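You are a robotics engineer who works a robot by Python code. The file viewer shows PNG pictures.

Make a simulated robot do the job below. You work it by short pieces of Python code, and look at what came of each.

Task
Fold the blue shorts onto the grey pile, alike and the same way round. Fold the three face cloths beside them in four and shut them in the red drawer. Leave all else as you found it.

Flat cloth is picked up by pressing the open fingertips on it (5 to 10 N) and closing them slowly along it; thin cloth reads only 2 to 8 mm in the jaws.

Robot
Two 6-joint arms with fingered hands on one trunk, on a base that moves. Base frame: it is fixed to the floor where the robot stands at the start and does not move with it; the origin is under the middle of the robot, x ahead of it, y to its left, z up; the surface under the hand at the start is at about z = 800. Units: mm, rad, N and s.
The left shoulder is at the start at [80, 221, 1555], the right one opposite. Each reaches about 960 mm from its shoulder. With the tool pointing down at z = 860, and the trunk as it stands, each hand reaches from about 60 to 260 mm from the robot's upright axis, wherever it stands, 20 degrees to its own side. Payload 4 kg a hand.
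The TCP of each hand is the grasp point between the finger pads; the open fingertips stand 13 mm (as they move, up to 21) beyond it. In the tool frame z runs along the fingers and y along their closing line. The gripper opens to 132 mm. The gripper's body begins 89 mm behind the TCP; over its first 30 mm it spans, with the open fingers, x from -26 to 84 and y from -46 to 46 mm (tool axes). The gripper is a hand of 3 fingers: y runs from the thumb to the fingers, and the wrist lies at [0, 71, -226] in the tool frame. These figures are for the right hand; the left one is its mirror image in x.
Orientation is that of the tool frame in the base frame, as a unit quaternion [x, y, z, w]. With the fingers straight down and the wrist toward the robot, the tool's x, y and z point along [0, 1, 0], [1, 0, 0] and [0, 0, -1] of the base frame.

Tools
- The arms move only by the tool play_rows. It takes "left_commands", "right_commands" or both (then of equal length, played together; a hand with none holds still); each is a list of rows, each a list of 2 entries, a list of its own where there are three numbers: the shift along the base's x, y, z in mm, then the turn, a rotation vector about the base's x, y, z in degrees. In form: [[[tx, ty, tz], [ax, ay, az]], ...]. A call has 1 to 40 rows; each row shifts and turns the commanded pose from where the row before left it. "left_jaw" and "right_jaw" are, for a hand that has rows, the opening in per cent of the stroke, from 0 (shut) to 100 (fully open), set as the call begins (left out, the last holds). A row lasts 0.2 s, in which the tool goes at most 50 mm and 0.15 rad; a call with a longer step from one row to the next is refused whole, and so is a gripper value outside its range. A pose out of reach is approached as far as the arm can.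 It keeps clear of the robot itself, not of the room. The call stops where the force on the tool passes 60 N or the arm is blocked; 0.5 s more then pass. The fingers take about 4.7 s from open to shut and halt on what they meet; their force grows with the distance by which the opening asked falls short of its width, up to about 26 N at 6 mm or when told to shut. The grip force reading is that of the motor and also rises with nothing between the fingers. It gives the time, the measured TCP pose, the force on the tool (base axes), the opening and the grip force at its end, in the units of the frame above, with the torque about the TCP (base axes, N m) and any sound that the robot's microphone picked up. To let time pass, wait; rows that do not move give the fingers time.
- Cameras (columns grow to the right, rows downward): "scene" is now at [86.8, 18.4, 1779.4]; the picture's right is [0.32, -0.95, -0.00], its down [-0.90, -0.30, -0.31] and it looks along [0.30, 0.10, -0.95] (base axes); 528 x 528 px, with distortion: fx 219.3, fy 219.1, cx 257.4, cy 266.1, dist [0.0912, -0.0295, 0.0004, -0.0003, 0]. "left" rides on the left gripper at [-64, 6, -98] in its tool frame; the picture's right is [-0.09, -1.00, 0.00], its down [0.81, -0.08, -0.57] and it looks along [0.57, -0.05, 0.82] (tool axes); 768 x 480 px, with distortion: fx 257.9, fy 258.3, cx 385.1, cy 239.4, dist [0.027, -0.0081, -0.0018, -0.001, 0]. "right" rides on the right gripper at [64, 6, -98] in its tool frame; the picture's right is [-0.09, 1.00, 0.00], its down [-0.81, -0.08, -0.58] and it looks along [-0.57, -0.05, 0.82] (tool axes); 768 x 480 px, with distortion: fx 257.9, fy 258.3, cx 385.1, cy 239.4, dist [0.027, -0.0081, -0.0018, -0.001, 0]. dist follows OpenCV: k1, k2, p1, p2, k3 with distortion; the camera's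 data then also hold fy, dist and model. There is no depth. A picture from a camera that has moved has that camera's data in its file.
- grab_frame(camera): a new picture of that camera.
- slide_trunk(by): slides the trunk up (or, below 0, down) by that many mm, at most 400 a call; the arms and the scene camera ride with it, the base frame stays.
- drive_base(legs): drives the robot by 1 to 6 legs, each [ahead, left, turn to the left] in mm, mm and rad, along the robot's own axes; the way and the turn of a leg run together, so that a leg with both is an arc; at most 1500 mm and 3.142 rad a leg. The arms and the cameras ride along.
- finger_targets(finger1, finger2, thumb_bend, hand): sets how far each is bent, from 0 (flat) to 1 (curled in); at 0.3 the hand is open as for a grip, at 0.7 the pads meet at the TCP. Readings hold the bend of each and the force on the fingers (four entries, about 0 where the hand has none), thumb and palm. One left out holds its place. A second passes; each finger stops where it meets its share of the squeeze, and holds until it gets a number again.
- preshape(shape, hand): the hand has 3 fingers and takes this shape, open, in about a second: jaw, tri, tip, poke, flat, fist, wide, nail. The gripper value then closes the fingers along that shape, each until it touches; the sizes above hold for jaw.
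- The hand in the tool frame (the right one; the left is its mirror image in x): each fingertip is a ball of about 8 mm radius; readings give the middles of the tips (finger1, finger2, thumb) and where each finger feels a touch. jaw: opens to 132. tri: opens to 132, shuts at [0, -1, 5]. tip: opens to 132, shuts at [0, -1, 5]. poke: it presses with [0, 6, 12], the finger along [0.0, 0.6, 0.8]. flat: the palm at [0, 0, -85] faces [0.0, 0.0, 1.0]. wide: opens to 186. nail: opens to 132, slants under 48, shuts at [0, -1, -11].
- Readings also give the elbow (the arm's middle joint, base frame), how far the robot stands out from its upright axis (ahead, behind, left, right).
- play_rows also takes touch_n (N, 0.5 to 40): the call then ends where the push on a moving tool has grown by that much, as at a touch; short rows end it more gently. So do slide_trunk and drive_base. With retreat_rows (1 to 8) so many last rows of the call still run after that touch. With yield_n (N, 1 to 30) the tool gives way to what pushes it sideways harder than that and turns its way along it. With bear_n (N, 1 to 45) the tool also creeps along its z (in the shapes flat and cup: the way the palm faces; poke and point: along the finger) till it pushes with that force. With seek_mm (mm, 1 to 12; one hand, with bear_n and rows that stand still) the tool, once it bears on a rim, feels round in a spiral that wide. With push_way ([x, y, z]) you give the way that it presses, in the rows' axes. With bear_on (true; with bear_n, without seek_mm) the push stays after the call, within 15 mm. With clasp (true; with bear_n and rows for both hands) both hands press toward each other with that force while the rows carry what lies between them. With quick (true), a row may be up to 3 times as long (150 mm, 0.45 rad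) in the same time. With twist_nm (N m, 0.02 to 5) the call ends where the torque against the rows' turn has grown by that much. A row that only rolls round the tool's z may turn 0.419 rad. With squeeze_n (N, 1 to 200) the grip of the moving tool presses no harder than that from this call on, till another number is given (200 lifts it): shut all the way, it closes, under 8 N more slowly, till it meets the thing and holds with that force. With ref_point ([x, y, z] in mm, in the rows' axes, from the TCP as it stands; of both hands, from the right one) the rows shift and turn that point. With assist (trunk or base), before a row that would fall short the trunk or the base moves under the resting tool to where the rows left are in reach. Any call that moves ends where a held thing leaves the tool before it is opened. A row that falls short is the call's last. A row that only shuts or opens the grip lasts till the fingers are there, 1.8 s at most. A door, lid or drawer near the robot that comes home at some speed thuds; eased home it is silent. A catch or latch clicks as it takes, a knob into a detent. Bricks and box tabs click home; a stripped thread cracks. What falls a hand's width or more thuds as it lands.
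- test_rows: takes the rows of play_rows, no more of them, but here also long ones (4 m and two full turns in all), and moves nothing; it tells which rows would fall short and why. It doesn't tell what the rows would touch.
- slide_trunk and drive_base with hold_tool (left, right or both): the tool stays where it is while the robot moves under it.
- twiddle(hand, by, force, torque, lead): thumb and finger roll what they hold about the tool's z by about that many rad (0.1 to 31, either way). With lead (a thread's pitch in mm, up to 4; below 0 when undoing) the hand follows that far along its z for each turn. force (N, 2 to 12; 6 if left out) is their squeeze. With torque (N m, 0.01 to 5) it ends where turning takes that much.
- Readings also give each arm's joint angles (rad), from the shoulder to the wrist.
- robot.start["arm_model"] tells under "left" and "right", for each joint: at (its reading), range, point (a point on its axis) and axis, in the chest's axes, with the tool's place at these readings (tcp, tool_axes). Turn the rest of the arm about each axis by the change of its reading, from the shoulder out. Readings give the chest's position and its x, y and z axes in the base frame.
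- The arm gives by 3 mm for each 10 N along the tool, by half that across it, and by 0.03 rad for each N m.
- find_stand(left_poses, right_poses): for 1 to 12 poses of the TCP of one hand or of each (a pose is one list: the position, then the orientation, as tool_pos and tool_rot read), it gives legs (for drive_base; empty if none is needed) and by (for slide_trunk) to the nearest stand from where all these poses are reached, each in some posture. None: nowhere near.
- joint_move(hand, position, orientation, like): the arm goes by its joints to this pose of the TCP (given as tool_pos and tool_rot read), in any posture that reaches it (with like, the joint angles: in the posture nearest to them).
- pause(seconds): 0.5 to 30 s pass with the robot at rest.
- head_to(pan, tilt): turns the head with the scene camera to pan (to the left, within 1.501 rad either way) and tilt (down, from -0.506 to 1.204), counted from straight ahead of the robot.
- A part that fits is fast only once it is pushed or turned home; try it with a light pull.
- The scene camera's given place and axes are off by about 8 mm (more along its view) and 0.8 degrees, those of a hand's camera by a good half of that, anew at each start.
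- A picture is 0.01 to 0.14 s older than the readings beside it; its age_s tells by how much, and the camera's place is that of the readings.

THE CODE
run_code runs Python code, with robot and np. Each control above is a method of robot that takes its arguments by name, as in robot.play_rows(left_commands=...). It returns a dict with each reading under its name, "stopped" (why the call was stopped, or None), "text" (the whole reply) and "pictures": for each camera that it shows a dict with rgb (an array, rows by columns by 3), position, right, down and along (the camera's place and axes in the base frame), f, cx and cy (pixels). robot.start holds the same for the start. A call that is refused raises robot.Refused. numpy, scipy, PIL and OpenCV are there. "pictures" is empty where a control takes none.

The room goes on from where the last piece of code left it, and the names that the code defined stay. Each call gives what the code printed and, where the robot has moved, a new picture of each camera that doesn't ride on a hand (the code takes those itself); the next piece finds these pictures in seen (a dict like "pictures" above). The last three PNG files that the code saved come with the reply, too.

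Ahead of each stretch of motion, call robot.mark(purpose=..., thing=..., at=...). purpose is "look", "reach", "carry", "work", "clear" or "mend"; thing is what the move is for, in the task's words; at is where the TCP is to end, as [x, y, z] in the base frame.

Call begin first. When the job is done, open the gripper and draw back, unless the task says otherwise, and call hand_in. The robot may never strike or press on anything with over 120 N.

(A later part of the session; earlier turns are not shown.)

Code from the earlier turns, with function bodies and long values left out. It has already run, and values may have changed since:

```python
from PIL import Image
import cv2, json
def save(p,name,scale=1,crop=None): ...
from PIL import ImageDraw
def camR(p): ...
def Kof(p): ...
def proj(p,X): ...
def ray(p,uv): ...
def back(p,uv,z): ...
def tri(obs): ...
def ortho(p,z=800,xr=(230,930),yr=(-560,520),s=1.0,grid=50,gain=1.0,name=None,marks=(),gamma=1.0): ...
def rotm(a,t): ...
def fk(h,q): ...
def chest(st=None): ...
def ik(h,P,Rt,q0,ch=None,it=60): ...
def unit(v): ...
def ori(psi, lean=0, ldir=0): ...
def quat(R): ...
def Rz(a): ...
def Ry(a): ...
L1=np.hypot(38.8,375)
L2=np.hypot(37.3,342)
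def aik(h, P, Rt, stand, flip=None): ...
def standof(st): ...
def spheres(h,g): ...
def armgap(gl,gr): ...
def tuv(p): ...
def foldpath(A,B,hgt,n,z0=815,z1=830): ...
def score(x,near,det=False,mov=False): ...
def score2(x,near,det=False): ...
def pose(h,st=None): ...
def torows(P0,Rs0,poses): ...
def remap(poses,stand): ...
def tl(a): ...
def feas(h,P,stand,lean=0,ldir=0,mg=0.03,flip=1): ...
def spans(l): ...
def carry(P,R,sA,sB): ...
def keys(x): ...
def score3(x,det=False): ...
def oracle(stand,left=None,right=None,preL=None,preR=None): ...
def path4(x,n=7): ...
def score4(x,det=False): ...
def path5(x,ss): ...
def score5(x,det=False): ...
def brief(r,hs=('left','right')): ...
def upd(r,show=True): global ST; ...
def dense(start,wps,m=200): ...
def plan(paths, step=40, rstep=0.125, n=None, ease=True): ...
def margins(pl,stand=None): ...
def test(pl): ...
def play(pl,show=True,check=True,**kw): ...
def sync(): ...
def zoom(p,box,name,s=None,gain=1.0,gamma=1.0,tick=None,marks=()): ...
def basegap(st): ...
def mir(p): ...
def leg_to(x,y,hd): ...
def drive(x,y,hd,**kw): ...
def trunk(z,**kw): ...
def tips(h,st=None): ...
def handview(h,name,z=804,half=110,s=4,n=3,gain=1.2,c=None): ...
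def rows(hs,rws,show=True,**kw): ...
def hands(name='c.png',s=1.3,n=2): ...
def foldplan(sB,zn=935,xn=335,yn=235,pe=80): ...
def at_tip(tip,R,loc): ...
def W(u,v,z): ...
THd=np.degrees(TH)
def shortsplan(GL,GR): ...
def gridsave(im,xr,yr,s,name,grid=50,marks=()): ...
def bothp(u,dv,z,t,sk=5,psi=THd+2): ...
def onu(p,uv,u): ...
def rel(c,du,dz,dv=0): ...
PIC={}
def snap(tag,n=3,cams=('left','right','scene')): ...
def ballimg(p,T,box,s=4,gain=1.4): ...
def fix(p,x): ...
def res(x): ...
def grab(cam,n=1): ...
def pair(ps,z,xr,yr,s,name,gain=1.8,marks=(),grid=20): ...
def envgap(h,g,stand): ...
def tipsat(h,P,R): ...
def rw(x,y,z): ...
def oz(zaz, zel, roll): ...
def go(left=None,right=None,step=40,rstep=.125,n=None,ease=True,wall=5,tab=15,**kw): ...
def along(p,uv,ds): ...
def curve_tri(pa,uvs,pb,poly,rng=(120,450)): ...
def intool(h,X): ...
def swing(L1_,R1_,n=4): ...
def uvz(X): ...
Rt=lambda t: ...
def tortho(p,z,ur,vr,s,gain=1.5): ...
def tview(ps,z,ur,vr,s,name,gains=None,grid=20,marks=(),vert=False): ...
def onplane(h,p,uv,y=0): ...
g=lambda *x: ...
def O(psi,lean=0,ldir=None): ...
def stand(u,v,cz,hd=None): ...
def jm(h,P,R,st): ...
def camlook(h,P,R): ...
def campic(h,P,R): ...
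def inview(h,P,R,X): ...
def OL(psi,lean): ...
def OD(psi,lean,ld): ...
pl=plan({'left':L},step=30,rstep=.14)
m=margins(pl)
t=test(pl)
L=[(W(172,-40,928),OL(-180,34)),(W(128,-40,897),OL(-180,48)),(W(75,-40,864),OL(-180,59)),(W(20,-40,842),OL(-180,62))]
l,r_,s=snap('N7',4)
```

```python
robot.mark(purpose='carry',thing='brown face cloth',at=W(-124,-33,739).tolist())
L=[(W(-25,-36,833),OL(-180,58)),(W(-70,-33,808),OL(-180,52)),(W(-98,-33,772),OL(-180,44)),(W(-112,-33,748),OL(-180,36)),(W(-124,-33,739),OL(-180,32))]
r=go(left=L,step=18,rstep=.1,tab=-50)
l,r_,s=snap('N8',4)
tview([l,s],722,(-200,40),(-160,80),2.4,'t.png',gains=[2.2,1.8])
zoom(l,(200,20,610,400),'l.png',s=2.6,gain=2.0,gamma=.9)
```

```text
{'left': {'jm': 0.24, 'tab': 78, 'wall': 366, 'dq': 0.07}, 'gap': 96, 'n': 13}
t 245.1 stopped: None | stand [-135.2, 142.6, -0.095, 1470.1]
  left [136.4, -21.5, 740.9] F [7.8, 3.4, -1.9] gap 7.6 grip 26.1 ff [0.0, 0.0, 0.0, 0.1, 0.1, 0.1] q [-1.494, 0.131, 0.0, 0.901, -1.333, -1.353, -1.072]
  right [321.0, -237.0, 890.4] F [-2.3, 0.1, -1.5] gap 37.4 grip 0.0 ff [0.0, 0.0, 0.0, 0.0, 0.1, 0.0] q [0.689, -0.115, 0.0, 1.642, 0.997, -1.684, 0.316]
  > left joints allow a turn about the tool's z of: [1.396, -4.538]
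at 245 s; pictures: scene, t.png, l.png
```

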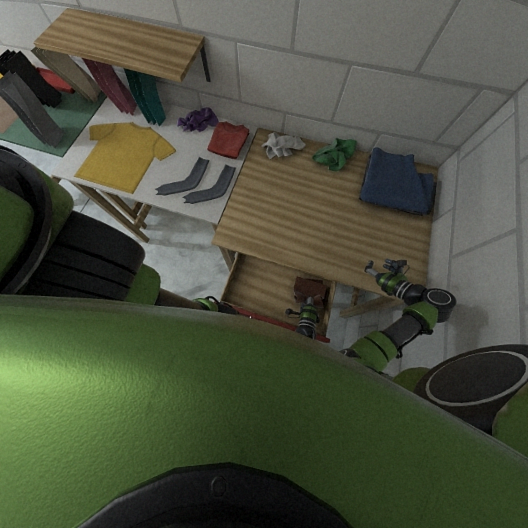

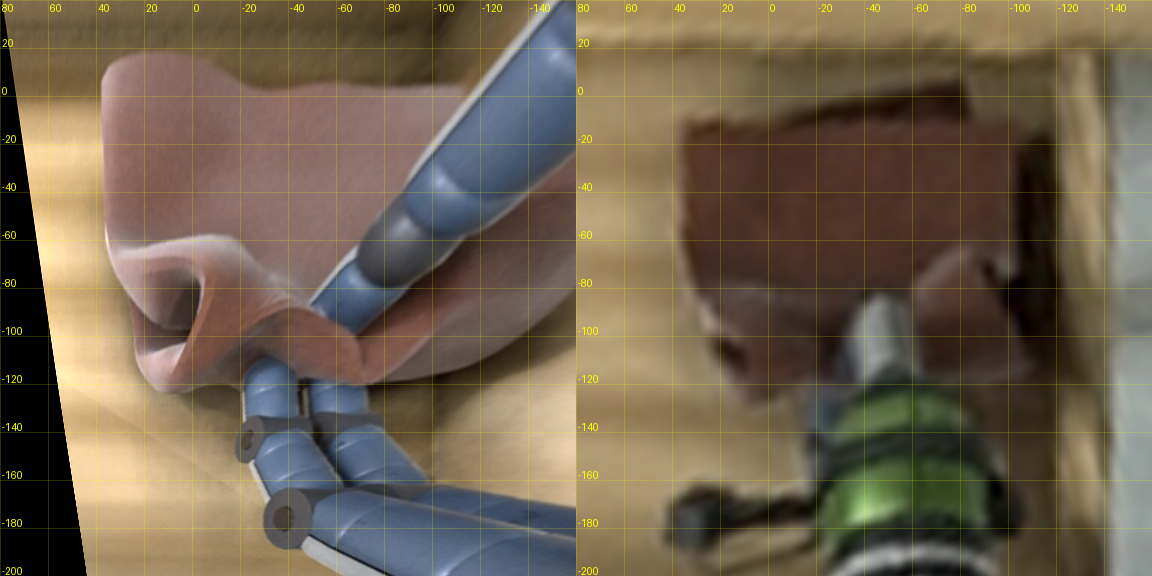

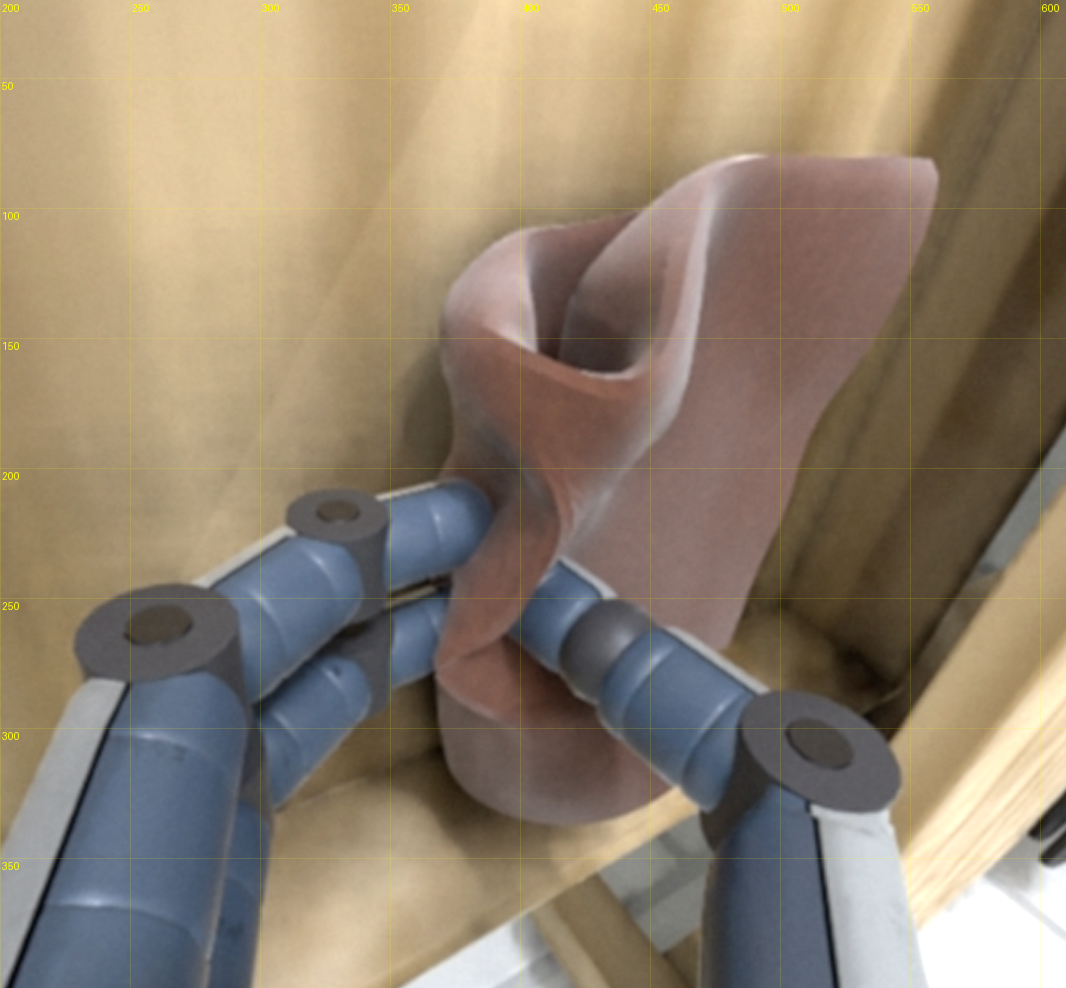

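```python
robot.mark(purpose='clear',thing='brown face cloth',at=W(-140,10,880).tolist())
rows(['left'],[[[0,0,0],[0,0,0]]]*4,show=False,left_jaw=30)
L=[(W(-138,-33,757),OL(-180,31)),(W(-152,-30,800),OL(-180,30)),(W(-140,10,880),OL(-172,30))]
r=go(left=L,step=28,rstep=.1,tab=-50)
l,r_,s=snap('N9',4)
tview([l,s],722,(-200,40),(-160,80),2.4,'t.png',gains=[2.0,1.8])
zoom(l,(200,20,610,400),'l.png',s=2.6,gain=2.0,gamma=.9)
```

```text
{'left': {'jm': 0.32, 'tab': 138, 'wall': 372, 'dq': 0.13}, 'gap': 10, 'n': 8}
t 248.8 stopped: None | stand [-135.2, 143.3, -0.095, 1470.1]
  left [126.7, 24.0, 879.9] F [7.0, 3.2, -2.6] gap 40.4 grip 0.2 ff [0.0, 0.0, 0.0, 0.0, 0.0, 0.0] q [-1.51, -0.14, 0.0, 1.669, -1.215, -1.59, -1.449]
  right [321.0, -236.6, 890.6] F [-2.0, 0.1, -1.5] gap 37.4 grip 0.0 ff [0.0, 0.1, 0.1, 0.0, 0.1, 0.0] q [0.689, -0.115, 0.0, 1.642, 0.997, -1.684, 0.316]
  > left joints allow a turn about the tool's z of: [1.396, -0.175]
at 249 s; pictures: scene, t.png, l.png
```

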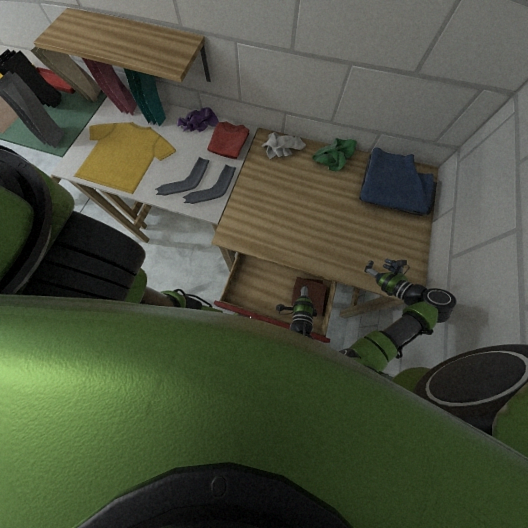

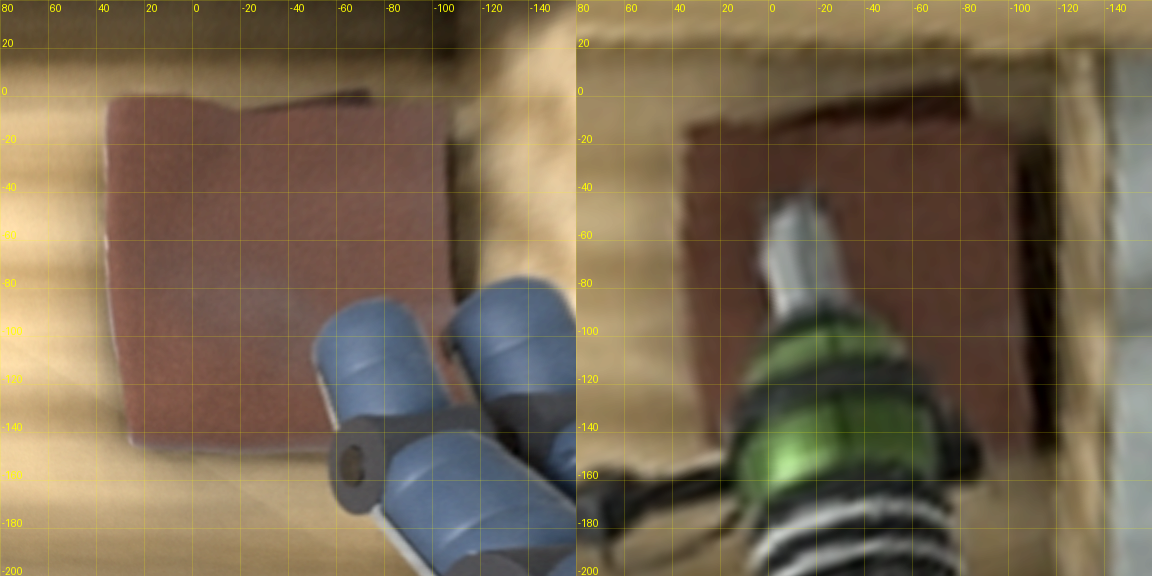

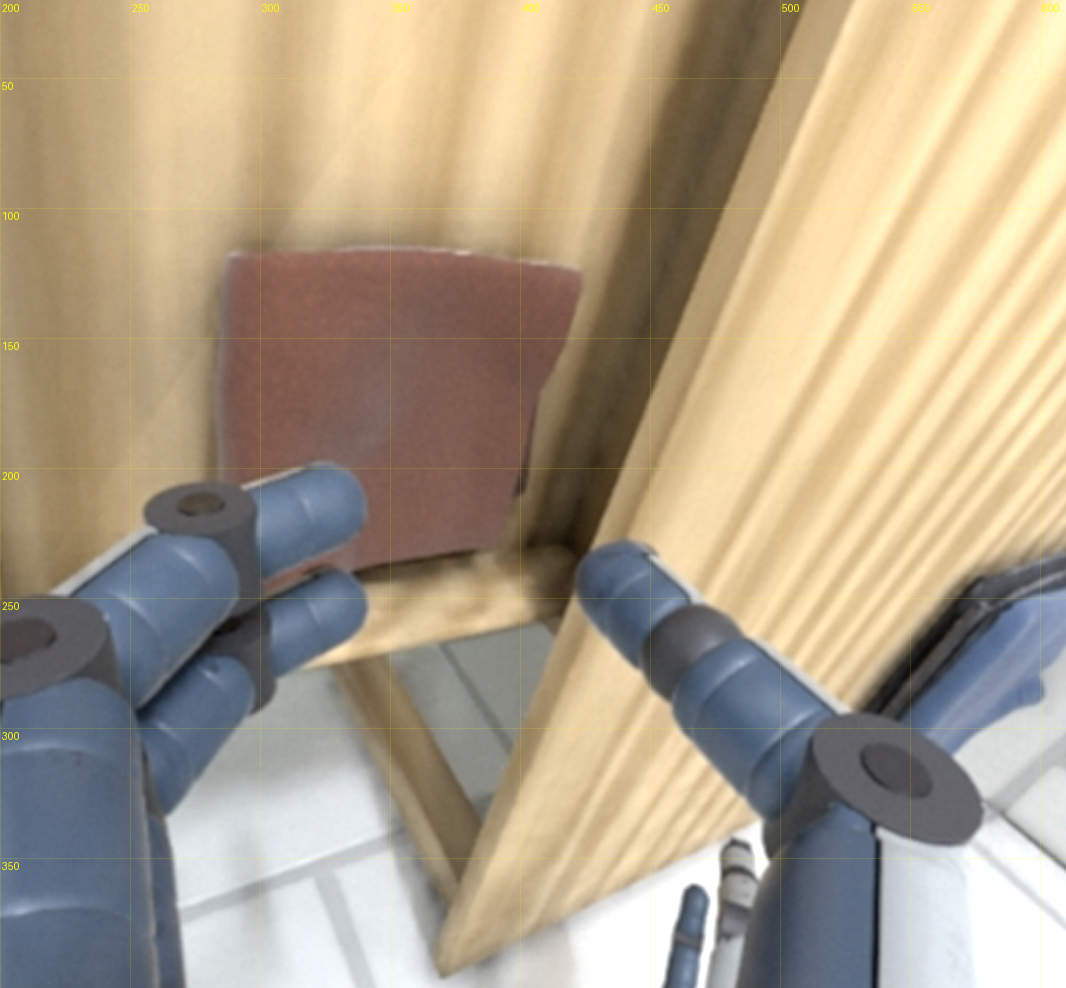

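```python
zoom(s,(255,120,365,180),'s.png',s=11,gain=1.7)
# best earlier views of the two heaps
cands=[]
allp=dict(PIC); allp.update({k:globals()[k] for k in ['R1c','R2c','R3c','S0c'] if k in globals()})
for nm,X in [('green',np.array([875,-15,820.])),('white',np.array([875,232,820.]))]:
    o=[]
    for k,p in allp.items():
        try:
            d=X-np.array(p['position']); 
            if d@np.array(p['along'])<50: continue
            uv=proj(p,X); h,w=p['rgb'].shape[:2]
            if 30<uv[0]<w-30 and 20<uv[1]<h-20: o.append((round(np.linalg.norm(d)/p['f'],2),k,np.round(uv),uvz(np.array(p['position']))))
        except Exception as e: pass
    o.sort(key=lambda a:a[0]); print(nm)
    for a in o[:12]: print(a)
```

```text
green
(np.float64(1.34), 'b15r', array([469.,  71.]), array([295.,  65., 964.]))
(np.float64(1.58), 'R2c', array([413., 341.]), array([304., 262., 979.]))
(np.float64(1.67), 'b16r', array([534.,  44.]), array([184.,  50., 897.]))
(np.float64(1.91), 'b1l', array([158.,  23.]), array([ 169.,    4., 1038.]))
(np.float64(1.91), 'b2l', array([158.,  23.]), array([ 169.,    4., 1038.]))
(np.float64(1.91), 'b8r', array([569., 182.]), array([ 185., -100., 1027.]))
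(np.float64(1.93), 'N6l', array([670.,  77.]), array([ 165.,   34., 1045.]))
(np.float64(2.07), 'b10r', array([718., 340.]), array([ 186.,   89., 1144.]))
(np.float64(2.1), 'sw0', array([527., 206.]), array([ 147.,  -77., 1077.]))
(np.float64(2.1), 'sw1', array([527., 206.]), array([ 147.,  -77., 1077.]))
(np.float64(2.1), 'sw2', array([527., 206.]), array([ 147.,  -77., 1077.]))
(np.float64(2.1), 'b6r', array([527., 206.]), array([ 147.,  -77., 1077.]))
white
(np.float64(1.26), 'R2c', array([492., 177.]), array([304., 262., 979.]))
(np.float64(1.47), 'b15l', array([341., 173.]), array([ 287.,  152., 1007.]))
(np.float64(1.84), 'b16l', array([254., 158.]), array([141., 138., 897.]))
(np.float64(1.97), 'b12r', array([536., 181.]), array([ 185.,   63., 1039.]))
(np.float64(1.97), 'b13r', array([526., 174.]), array([ 192.,   47., 1030.]))
(np.float64(2.01), 'b11r', array([534., 202.]), array([ 186.,   73., 1072.]))
(np.float64(2.13), 'b1l', array([217., 207.]), array([ 169.,    4., 1038.]))
(np.float64(2.13), 'b2l', array([217., 206.]), array([ 169.,    4., 1038.]))
(np.float64(2.14), 'b10r', array([530., 238.]), array([ 186.,   89., 1144.]))
(np.float64(2.14), 'b17l', array([270., 143.]), array([ 70., 137., 942.]))
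(np.float64(2.24), 'b9r', array([518., 226.]), array([ 171.,   51., 1145.]))
(np.float64(2.26), 'b8l', array([554., 373.]), array([ 158.,  232., 1211.]))
at 249 s; pictures: s.png
```

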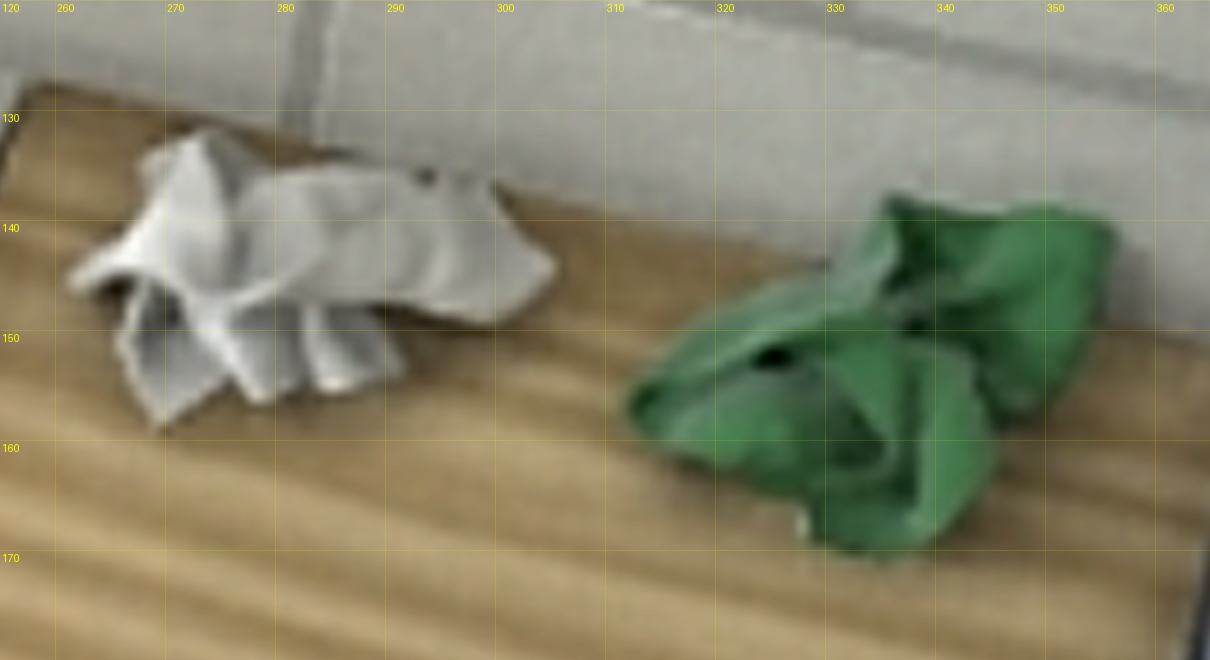

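```python
def crop(p,X,half,size=560,gain=1.6,rot=True):
    uv=proj(p,X); d=np.linalg.norm(X-np.array(p['position']))
    # virtual upright camera aimed at X
    pos=np.array(p['position']); al=unit(X-pos); ri=unit(np.cross(al,[0,0,1.])); dn=np.cross(al,ri)
    g_=(np.arange(size)-size/2+.5)/(size/2)*half
    A,B=np.meshgrid(g_,g_)
    Pn=X+A[...,None]*ri+B[...,None]*dn
    q=proj(p,Pn.reshape(-1,3)).reshape(size,size,2).astype(np.float32)
    im=cv2.remap(np.asarray(p['rgb']).astype(np.float32),q[...,0],q[...,1],cv2.INTER_CUBIC)
    return np.clip(im*gain,0,255).astype(np.uint8),dict(X=X,ri=ri,dn=dn,pos=pos,half=half,size=size)
def sheet(keys,X,half,name,size=560,gain=1.6,cols=3,marks=()):
    ims=[];VC={}
    for k in keys:
        p=allp[k] if k in allp else PIC[k]
        im,vc=crop(p,X,half,size,gain); VC[k]=vc
        I=Image.fromarray(im);D=ImageDraw.Draw(I,'RGBA');D.text((4,size-14),k+' '+str(uvz(vc['pos'])),fill=(255,255,0,255))
        for t in range(0,size,50):
            D.line([(t,0),(t,size)],fill=(255,255,0,25));D.line([(0,t),(size,t)],fill=(255,255,0,25));D.text((t+2,2),str(t),fill=(255,255,0,255));D.text((2,t+2),str(t),fill=(255,255,0,255))
        for m in marks:
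            a=vproj(vc,m); D.ellipse([a[0]-3,a[1]-3,a[0]+3,a[1]+3],outline=(255,0,0,255))
        ims.append(np.array(I))
    while len(ims)%cols: ims.append(np.zeros_like(ims[0]))
    Image.fromarray(np.vstack([np.hstack(ims[i:i+cols]) for i in range(0,len(ims),cols)])).save(name); return VC
def vray(vc,xy):
    a=(np.array(xy,float)-vc['size']/2+.5)/(vc['size']/2)*vc['half']; return unit(vc['X']+a[0]*vc['ri']+a[1]*vc['dn']-vc['pos'])
def vproj(vc,P):
    al=unit(vc['X']-vc['pos']);d=np.linalg.norm(vc['X']-vc['pos']);w=P-vc['pos'];w=w*d/(w@al)
    return np.array([w@vc['ri'],w@vc['dn']])/vc['half']*vc['size']/2+vc['size']/2-.5
def vtri(VC,obs):
    A=np.zeros((3,3));b=np.zeros(3)
    for k,xy in obs.items():
        d=vray(VC[k],xy);M=np.eye(3)-np.outer(d,d);A+=M;b+=M@VC[k]['pos']
    X=np.linalg.solve(A,b);print(uvz(X),[np.round(vproj(VC[k],X)-xy) for k,xy in obs.items()]);return X
def vback(vc,xy,z):
    d=vray(vc,xy);return vc['pos']+d*(z-vc['pos'][2])/d[2]
Xg=W(610,40,820)
VG=sheet(['b15r','R2c','b8r','b1l','b10r','N9s'],Xg,125,'g.png')
```

```text
at 249 s; pictures: g.png
```

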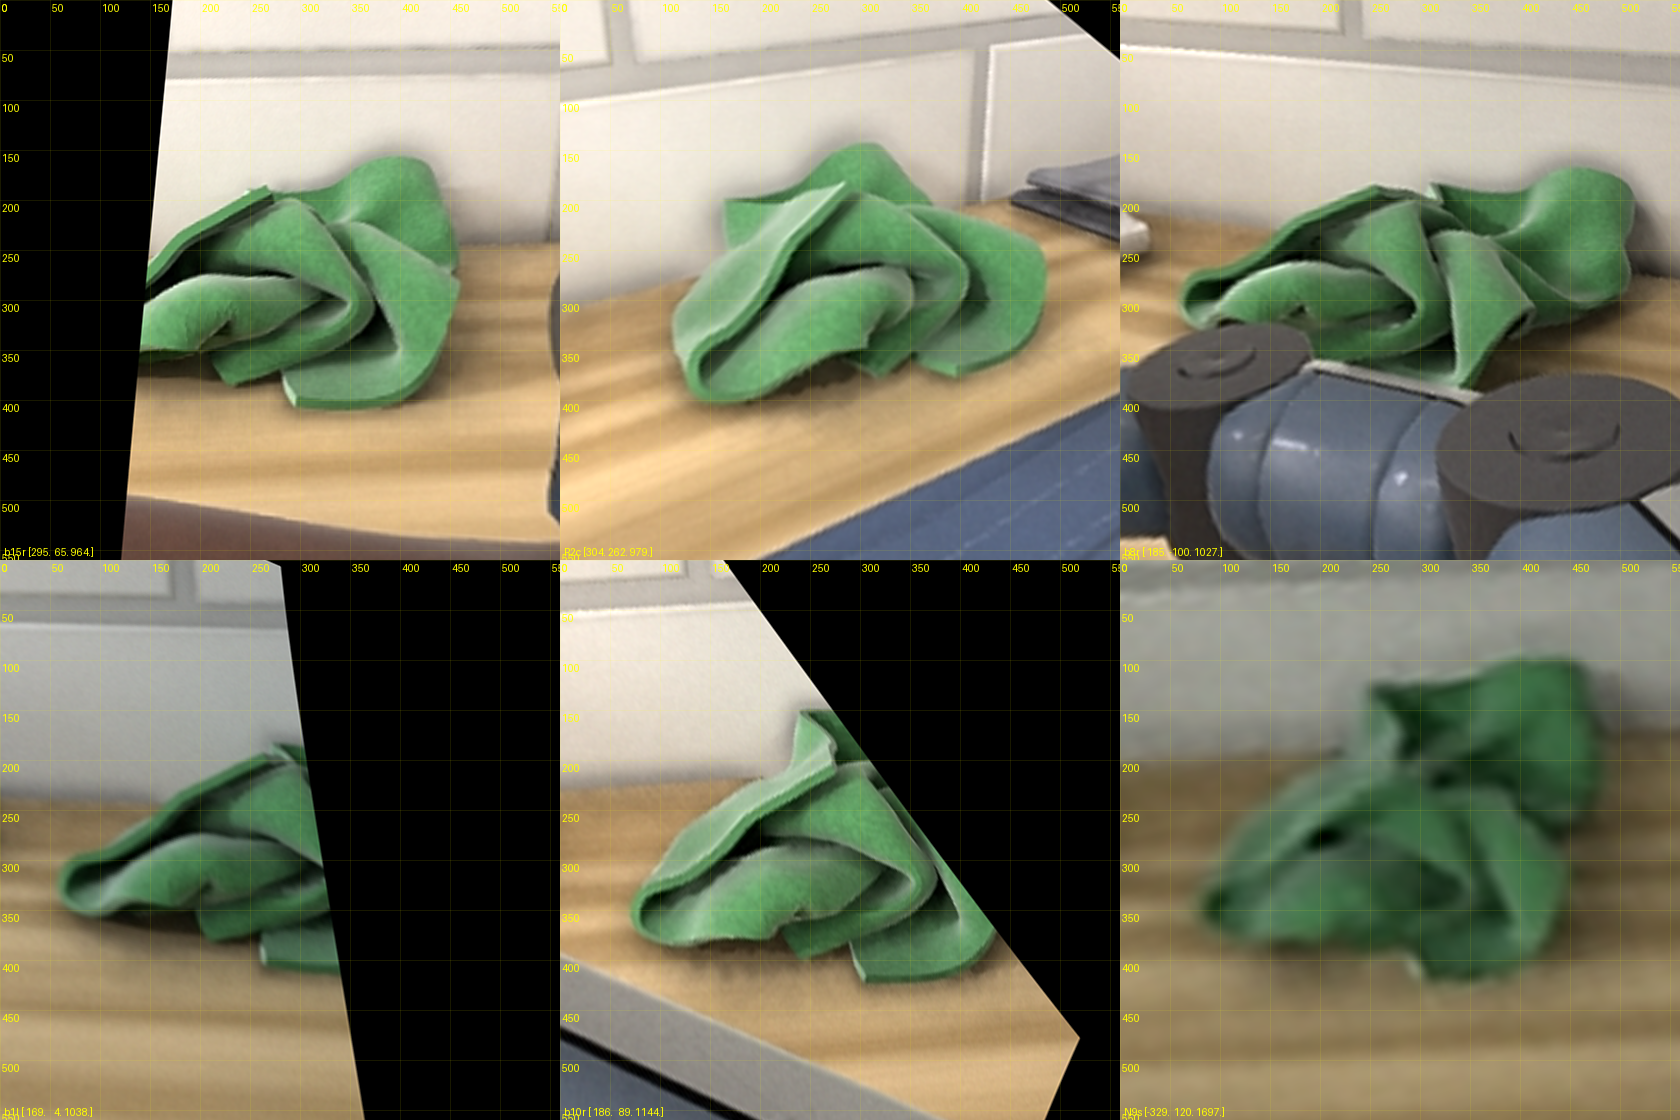

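```python
G1=vtri(VG,{'b15r':(267,190),'R2c':(283,186),'b10r':(274,210)})
G2=vtri(VG,{'R2c':(165,200),'b10r':(240,152),'b8r':(308,185),'b1l':(272,183)})
G3=vtri(VG,{'b15r':(297,402),'R2c':(392,370),'b10r':(306,415),'b1l':(268,403)})
G4=vtri(VG,{'b15r':(232,380),'R2c':(318,373),'b10r':(245,393),'b1l':(213,375)})
VG2=sheet(['b15r','R2c','b10r','b8r'],Xg,105,'g.png',size=800,cols=2,gain=1.5)
```

```text
[599.  45. 866.] [array([ 2., -1.]), array([2., 3.]), array([-3., -2.])]
[692.  51. 836.] [array([1., 3.]), array([-1.,  3.]), array([ 2., -2.]), array([-0., -4.])]
[537.  38. 804.] [array([ 3., -2.]), array([-0.,  4.]), array([-2.,  3.]), array([ 1., -5.])]
[554.  62. 804.] [array([ 2., -1.]), array([0., 1.]), array([-3.,  2.]), array([ 1., -2.])]
at 249 s; pictures: g.png
```

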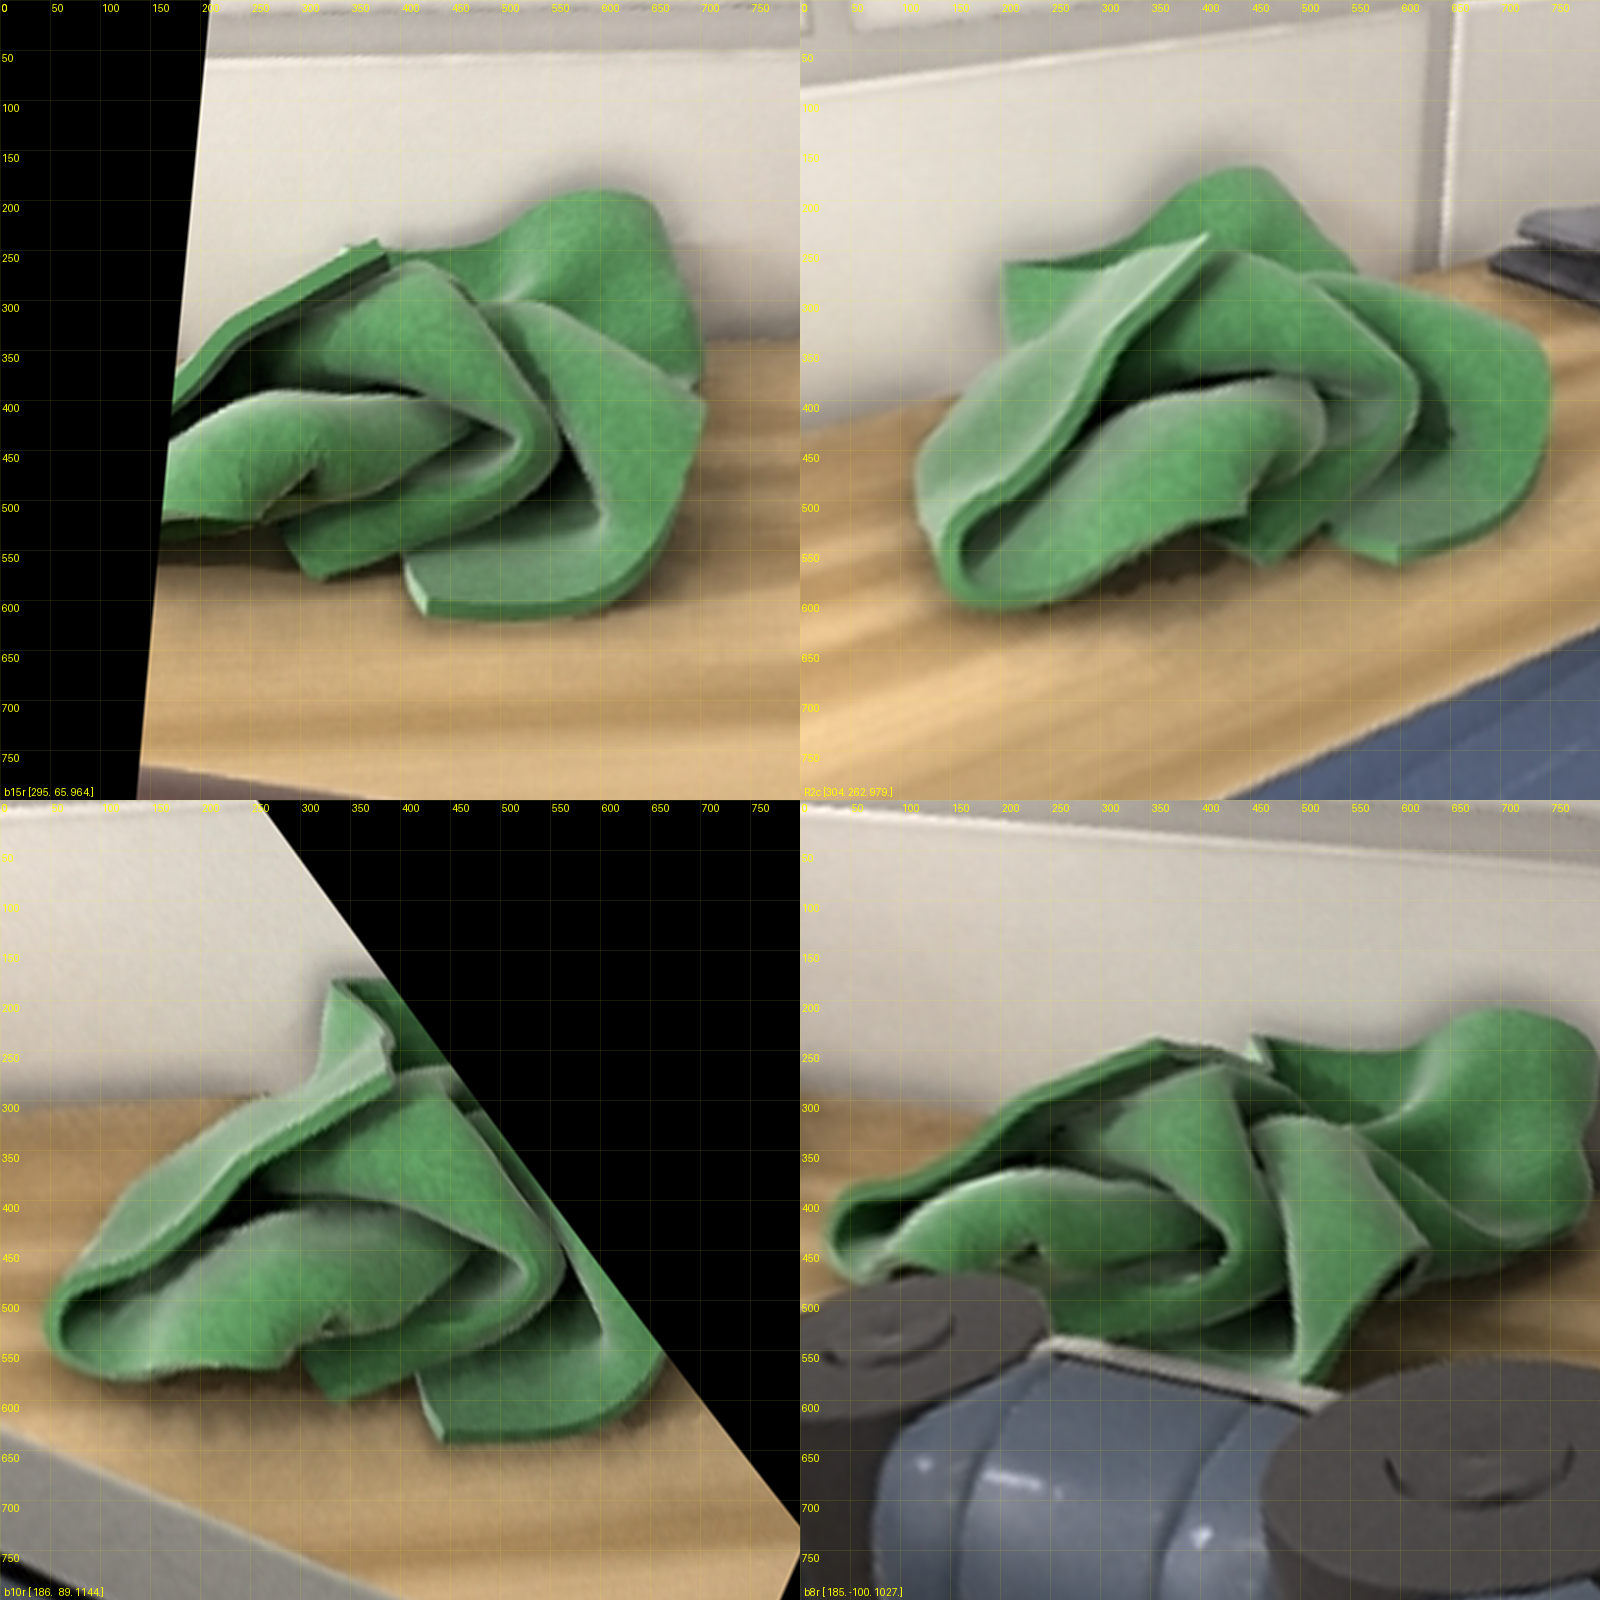

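```python
def handof(p,h):
    s_=1 if h=='right' else -1
    al=unit(np.array([-s_*.57,-.05,.82])); ri=unit(np.array([-.09,s_*1.,0])); ri=unit(ri-al*(ri@al)); dn=np.cross(al,ri)
    R=np.array([p['right'],p['down'],p['along']]).T@np.array([ri,dn,al])
    return np.array(p['position'])-R@np.array([s_*64,6,-98.]),R
def desc(P,R):
    Rt=Rz(-np.radians(THd))@R; z=Rt[:,2]; az=np.degrees(np.arctan2(z[1],z[0])); el=np.degrees(np.arcsin(z[2]))
    M=oz(az,el,0).T@Rt; ro=np.degrees(np.arctan2(M[1,0],M[0,0]))
    return f'{uvz(P)} az{az:.0f} el{el:.0f} roll{ro:.0f}'
for i in list(range(1,20))+list(range(21,27)):
    k=f'b{i}'; print(k,'L',desc(*handof(PIC[k+'l'],'left')),'| R',desc(*handof(PIC[k+'r'],'right')),'| cam',uvz(np.array(PIC[k+'s']['position'])))
ims=[]
for k in ['b5r','b6r','b7r','b8r','b9r','b10r','b11r','b12r','b13r']:
    I=Image.fromarray(np.clip(PIC[k]['rgb']*1.3,0,255).astype(np.uint8)).resize((576,360));ImageDraw.Draw(I).text((5,5),k,fill=(255,255,0));ims.append(np.array(I))
Image.fromarray(np.vstack([np.hstack(ims[i:i+3]) for i in (0,3,6)])).save('o.png')
```

```text
b1 L [205.  72. 950.] az6 el-60 roll-0 | R [ 285. -335.  919.] az-0 el-70 roll-1 | cam [ -40.  -50. 1797.]
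b2 L [205.  72. 950.] az6 el-60 roll-0 | R [ 249. -237.  905.] az5 el-75 roll-1 | cam [ -40.  -50. 1797.]
b3 L [ 192. -210.  875.] az-19 el-61 roll0 | R [ 374. -339. 1016.] az15 el-28 roll0 | cam [ -39.  -51. 1797.]
b4 L [ 217. -220.  829.] az-19 el-61 roll0 | R [ 374. -338. 1016.] az15 el-28 roll0 | cam [ -39.  -51. 1797.]
b5 L [ 262.  151. 1244.] az-0 el-10 roll-0 | R [ 226. -156. 1017.] az21 el-28 roll0 | cam [-214.   89. 1797.]
b6 L [ 263.  151. 1244.] az0 el-10 roll-0 | R [ 209.   -9. 1004.] az47 el-5 roll85 | cam [-213.   89. 1797.]
b7 L [ 263.  151. 1244.] az0 el-10 roll-0 | R [ 209.   -9. 1004.] az47 el-5 roll85 | cam [-213.   89. 1797.]
b8 L [ 253.  175. 1174.] az-66 el-18 roll-1 | R [233. -26. 949.] az57 el-8 roll85 | cam [-212.   89. 1797.]
b9 L [ 253.  175. 1174.] az-66 el-18 roll-1 | R [ 212.  134. 1072.] az61 el-5 roll88 | cam [-212.   90. 1797.]
b10 L [ 253.  175. 1174.] az-66 el-18 roll-1 | R [ 226.  171. 1071.] az61 el-5 roll88 | cam [-212.   90. 1797.]
b11 L [ 253.  175. 1174.] az-66 el-18 roll-1 | R [227. 155. 999.] az61 el-5 roll88 | cam [-212.   90. 1797.]
b12 L [ 253.  175. 1174.] az-66 el-18 roll-1 | R [226. 145. 966.] az61 el-5 roll88 | cam [-212.   90. 1797.]
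b13 L [ 253.  175. 1174.] az-66 el-18 roll-1 | R [233. 129. 957.] az61 el-5 roll88 | cam [-212.   90. 1797.]
b14 L [ 166.  216. 1135.] az0 el-28 roll-0 | R [ 175.   -2. 1110.] az-0 el-28 roll-0 | cam [-214.   90. 1797.]
b15 L [358. 216. 939.] az0 el-40 roll-0 | R [367.   1. 897.] az-0 el-40 roll0 | cam [-211.   90. 1797.]
b16 L [217. 202. 836.] az0 el-35 roll0 | R [261. -14. 836.] az-0 el-35 roll-0 | cam [-213.   90. 1797.]
b17 L [146. 202. 881.] az1 el-35 roll0 | R [156. -15. 879.] az-0 el-35 roll-0 | cam [-214.   90. 1797.]
b18 L [278.  78. 822.] az92 el-89 roll3 | R [ 126. -125.  900.] az-0 el-40 roll-0 | cam [-214.   89. 1697.]
b19 L [279.  78. 820.] az88 el-89 roll-2 | R [ 127. -125.  900.] az-0 el-40 roll-0 | cam [-214.   89. 1697.]
b21 L [ -7. 287. 955.] az1 el-76 roll-76 | R [-117.  -86.  900.] az0 el-40 roll-0 | cam [-461.  124. 1697.]
b22 L [ -7. 287. 955.] az1 el-76 roll-76 | R [-77.  75. 753.] az-0 el-20 roll-0 | cam [-460.  124. 1697.]
b23 L [ -6. 287. 955.] az1 el-76 roll-76 | R [-219.   75.  729.] az-0 el-20 roll-0 | cam [-459.  124. 1697.]
b24 L [ -6. 287. 955.] az1 el-76 roll-76 | R [-273.   75.  728.] az-0 el-20 roll-0 | cam [-459.  124. 1697.]
b25 L [112. 235. 945.] az0 el-42 roll-0 | R [-85. -53. 905.] az5 el-38 roll-0 | cam [-460.  123. 1697.]
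b26 L [115. 150. 952.] az-95 el-90 roll175 | R [-86. -53. 905.] az5 el-38 roll-0 | cam [-459.  123. 1697.]
at 249 s; pictures: o.png
```

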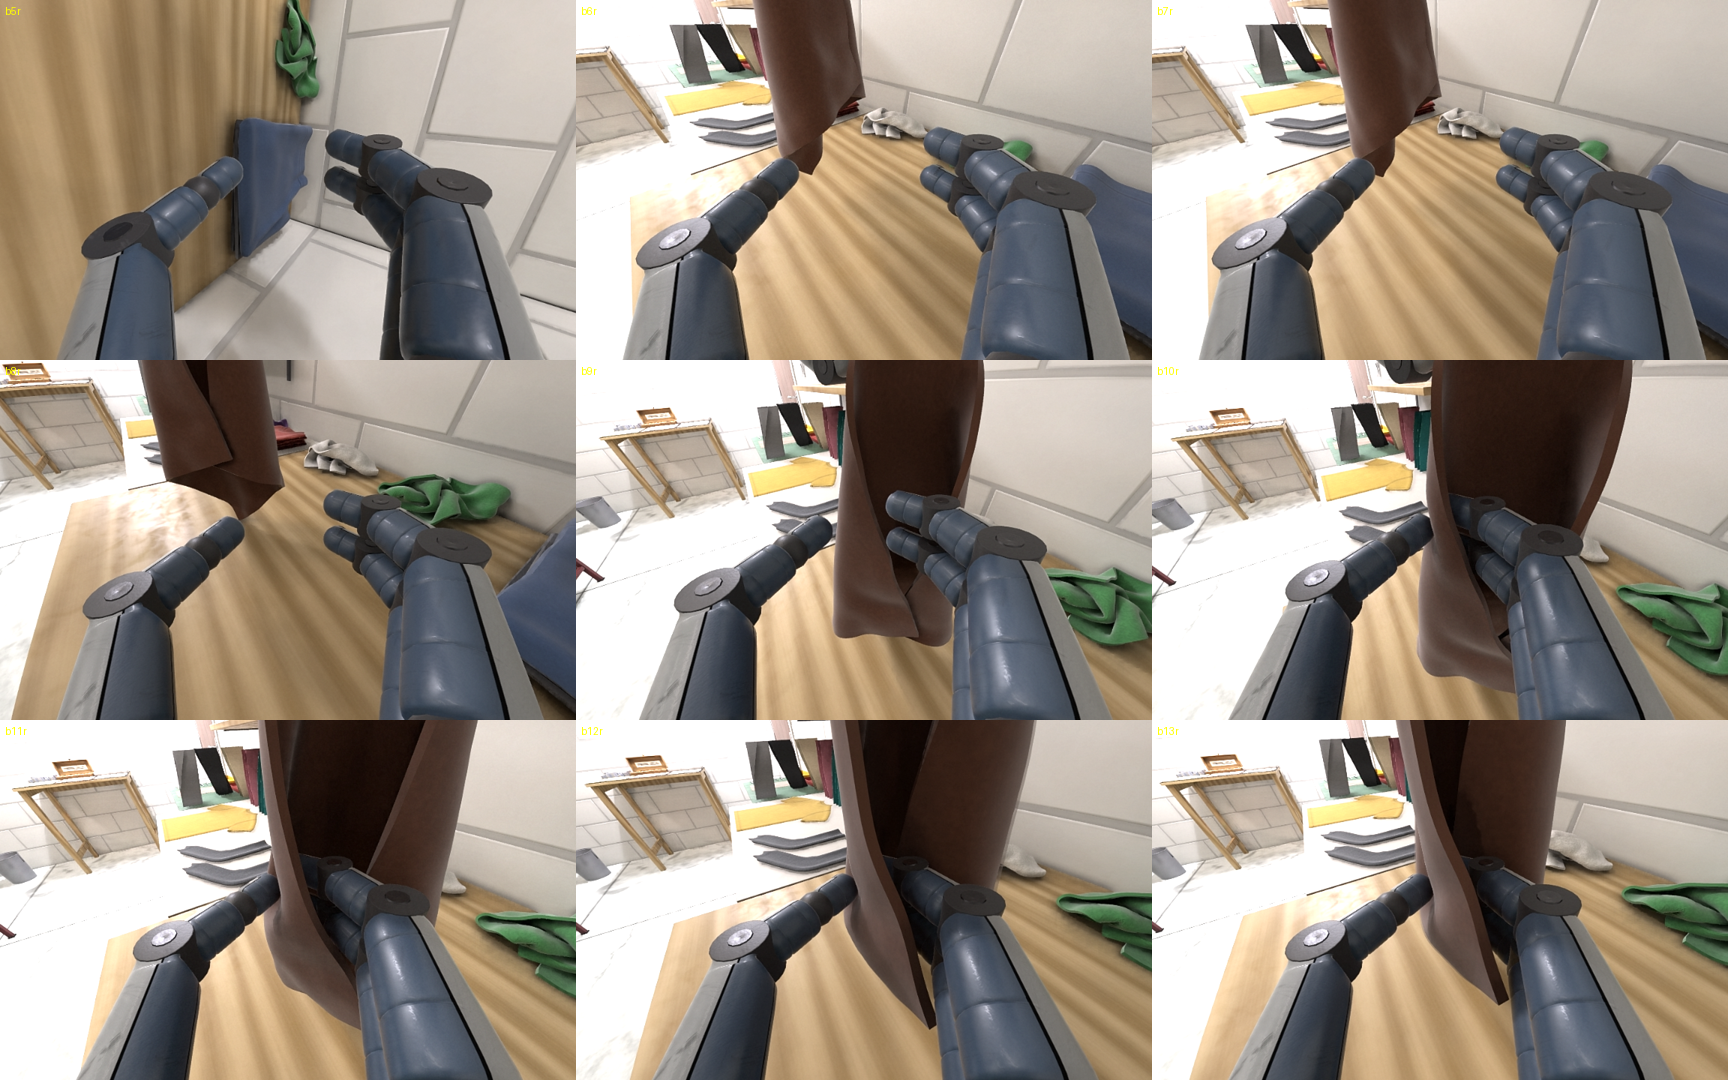

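```python
o=[]
for k,p in PIC.items():
    if k[-1] not in 'lr' or k[:-1]+'s' not in PIC: continue
    sc=np.array(PIC[k[:-1]+'s']['position']); cz=sc[2]-227; b=sc[:2]-np.array([80,10])
    for dz in (-250,-350,-450,-550):
        X=np.array([b[0],b[1],cz+dz]); d=X-np.array(p['position'])
        if d@np.array(p['along'])>0.3*np.linalg.norm(d):
            uv=proj(p,X)
            if 0<uv[0]<768 and 0<uv[1]<480: o.append((k,dz,np.round(uv)))
print(o)
for k in ['N0l','b18l','b26l','N1l']:
    p=PIC[k]; sc=np.array(PIC[k[:-1]+'s']['position']); cz=sc[2]-227
    for px in [(375,478),(760,470)]:
        d=ray(p,np.array(px,float))[0]; P=np.array(p['position']); xb=sc[0]-80
        print(k,px,'z below chest at base x:',round(P[2]+d[2]*(xb-P[0])/d[0]-cz),' at x+100:',round(P[2]+d[2]*(xb+100-P[0])/d[0]-cz))
print(robot.start['text'][:1500])
```

```text
[]
N0l (375, 478) z below chest at base x: -581  at x+100: -559
N0l (760, 470) z below chest at base x: -585  at x+100: -562
b18l (375, 478) z below chest at base x: -694  at x+100: -671
b18l (760, 470) z below chest at base x: -712  at x+100: -686
b26l (375, 478) z below chest at base x: -582  at x+100: -559
b26l (760, 470) z below chest at base x: -585  at x+100: -562
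N1l (375, 478) z below chest at base x: -710  at x+100: -679
N1l (760, 470) z below chest at base x: -706  at x+100: -676
time: 0.0
left_tool_pos: [486.1, 291.2, 851.5]
left_tool_rot: [0.707, 0.707, -0.001, -0.001]
left_force: [0.0, 0.0, 0.0]
left_ft_torque: [0.0, 0.0, 0.0]
left_finger_gap: 131.8
left_grip_force: 0.1
left_shape: jaw
left_bend: [0.3, 0.3, 0.3]
left_finger forces: [0.1, 0.1, 0.0, 0.0, 0.1, 0.0]
left_fingertips: [[-11.7, 74.0, 4.8], [12.1, 73.5, 5.1], [-0.1, -74.4, 3.7]]
left_joint angles: [0.147, 0.349, 0.0, 0.922, -0.101, -1.962, -0.152]
left_elbow: [242.0, 245.0, 1216.0]
right_tool_pos: [409.0, -73.3, 848.3]
right_tool_rot: [0.707, 0.707, -0.001, -0.001]
right_force: [0.0, 0.0, 0.0]
right_ft_torque: [0.0, 0.0, 0.0]
right_finger_gap: 131.8
right_grip_force: 0.0
right_shape: jaw
right_bend: [0.3, 0.3, 0.3]
right_finger forces: [0.1, 0.0, 0.0, 0.1, 0.1, 0.0]
right_fingertips: [[11.4, 73.9, 3.9], [-11.7, 74.3, 5.6], [0.4, -74.9, 4.0]]
right_joint angles: [-0.354, 0.168, 0.0, 1.168, 0.246, -1.99, 0.379]
right_elbow: [174.0, -186.0, 1192.0]
trunk travel left (down, up): [-808.0, 32.0]
robot x, y, heading: [2.3, 1.0, 0.0]
stands out: [620.0, 290.0, 340.0, 310.0]
chest position: [3.7, 0.8, 1554.9]
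chest axes: [[1.0, 0.0, -0.0024], [0.0, 1.0, -0.0005], [0.0024, 0.0005, 1.0]]
head pan, tilt: [0.321, 1.251]
at 249 s; pictures: none, as the robot has not moved
```

```python
print(L1,L2)
a=vtri(VG2,{'b15r':(380,250),'R2c':(408,238),'b10r':(390,272),'b8r':(360,243)})
b=vtri(VG2,{'b15r':(228,322),'R2c':(297,345),'b10r':(238,356),'b8r':(228,305)})
c=vtri(VG2,{'R2c':(150,520),'b10r':(55,495),'b8r':(35,405)})
d=vtri(VG2,{'b15r':(425,263),'R2c':(450,253),'b10r':(440,280),'b8r':(420,265)})
e=vtri(VG2,{'b15r':(290,392),'R2c':(420,388),'b10r':(310,408),'b8r':(225,368)})
f=vtri(VG2,{'b15r':(275,355),'R2c':(325,375),'b10r':(270,378)})
Xw=W(590,290,820)
VW=sheet(['R2c','b15l','b16l','b12r','b1l','N9s'],Xw,125,'w.png',gain=1.1)
```

```text
377.0019098094862 344.0280366481779
[598.  45. 867.] [array([ 1., -8.]), array([2., 4.]), array([-7.,  4.]), array([4., 0.])]
[594.  82. 849.] [array([4., 2.]), array([-2.,  3.]), array([1., 1.]), array([-3., -5.])]
[578. 129. 822.] [array([ 3., 11.]), array([-1.,  0.]), array([ 2., -9.])]
[601.  32. 861.] [array([10., -4.]), array([-4., -2.]), array([-5.,  5.]), array([-2.,  1.])]
[566.  68. 846.] [array([  2., -11.]), array([-5., -4.]), array([-5., 25.]), array([ 9., -7.])]
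[596.  73. 840.] [array([-4., -0.]), array([-2., -1.]), array([6., 2.])]
at 249 s; pictures: w.png
```

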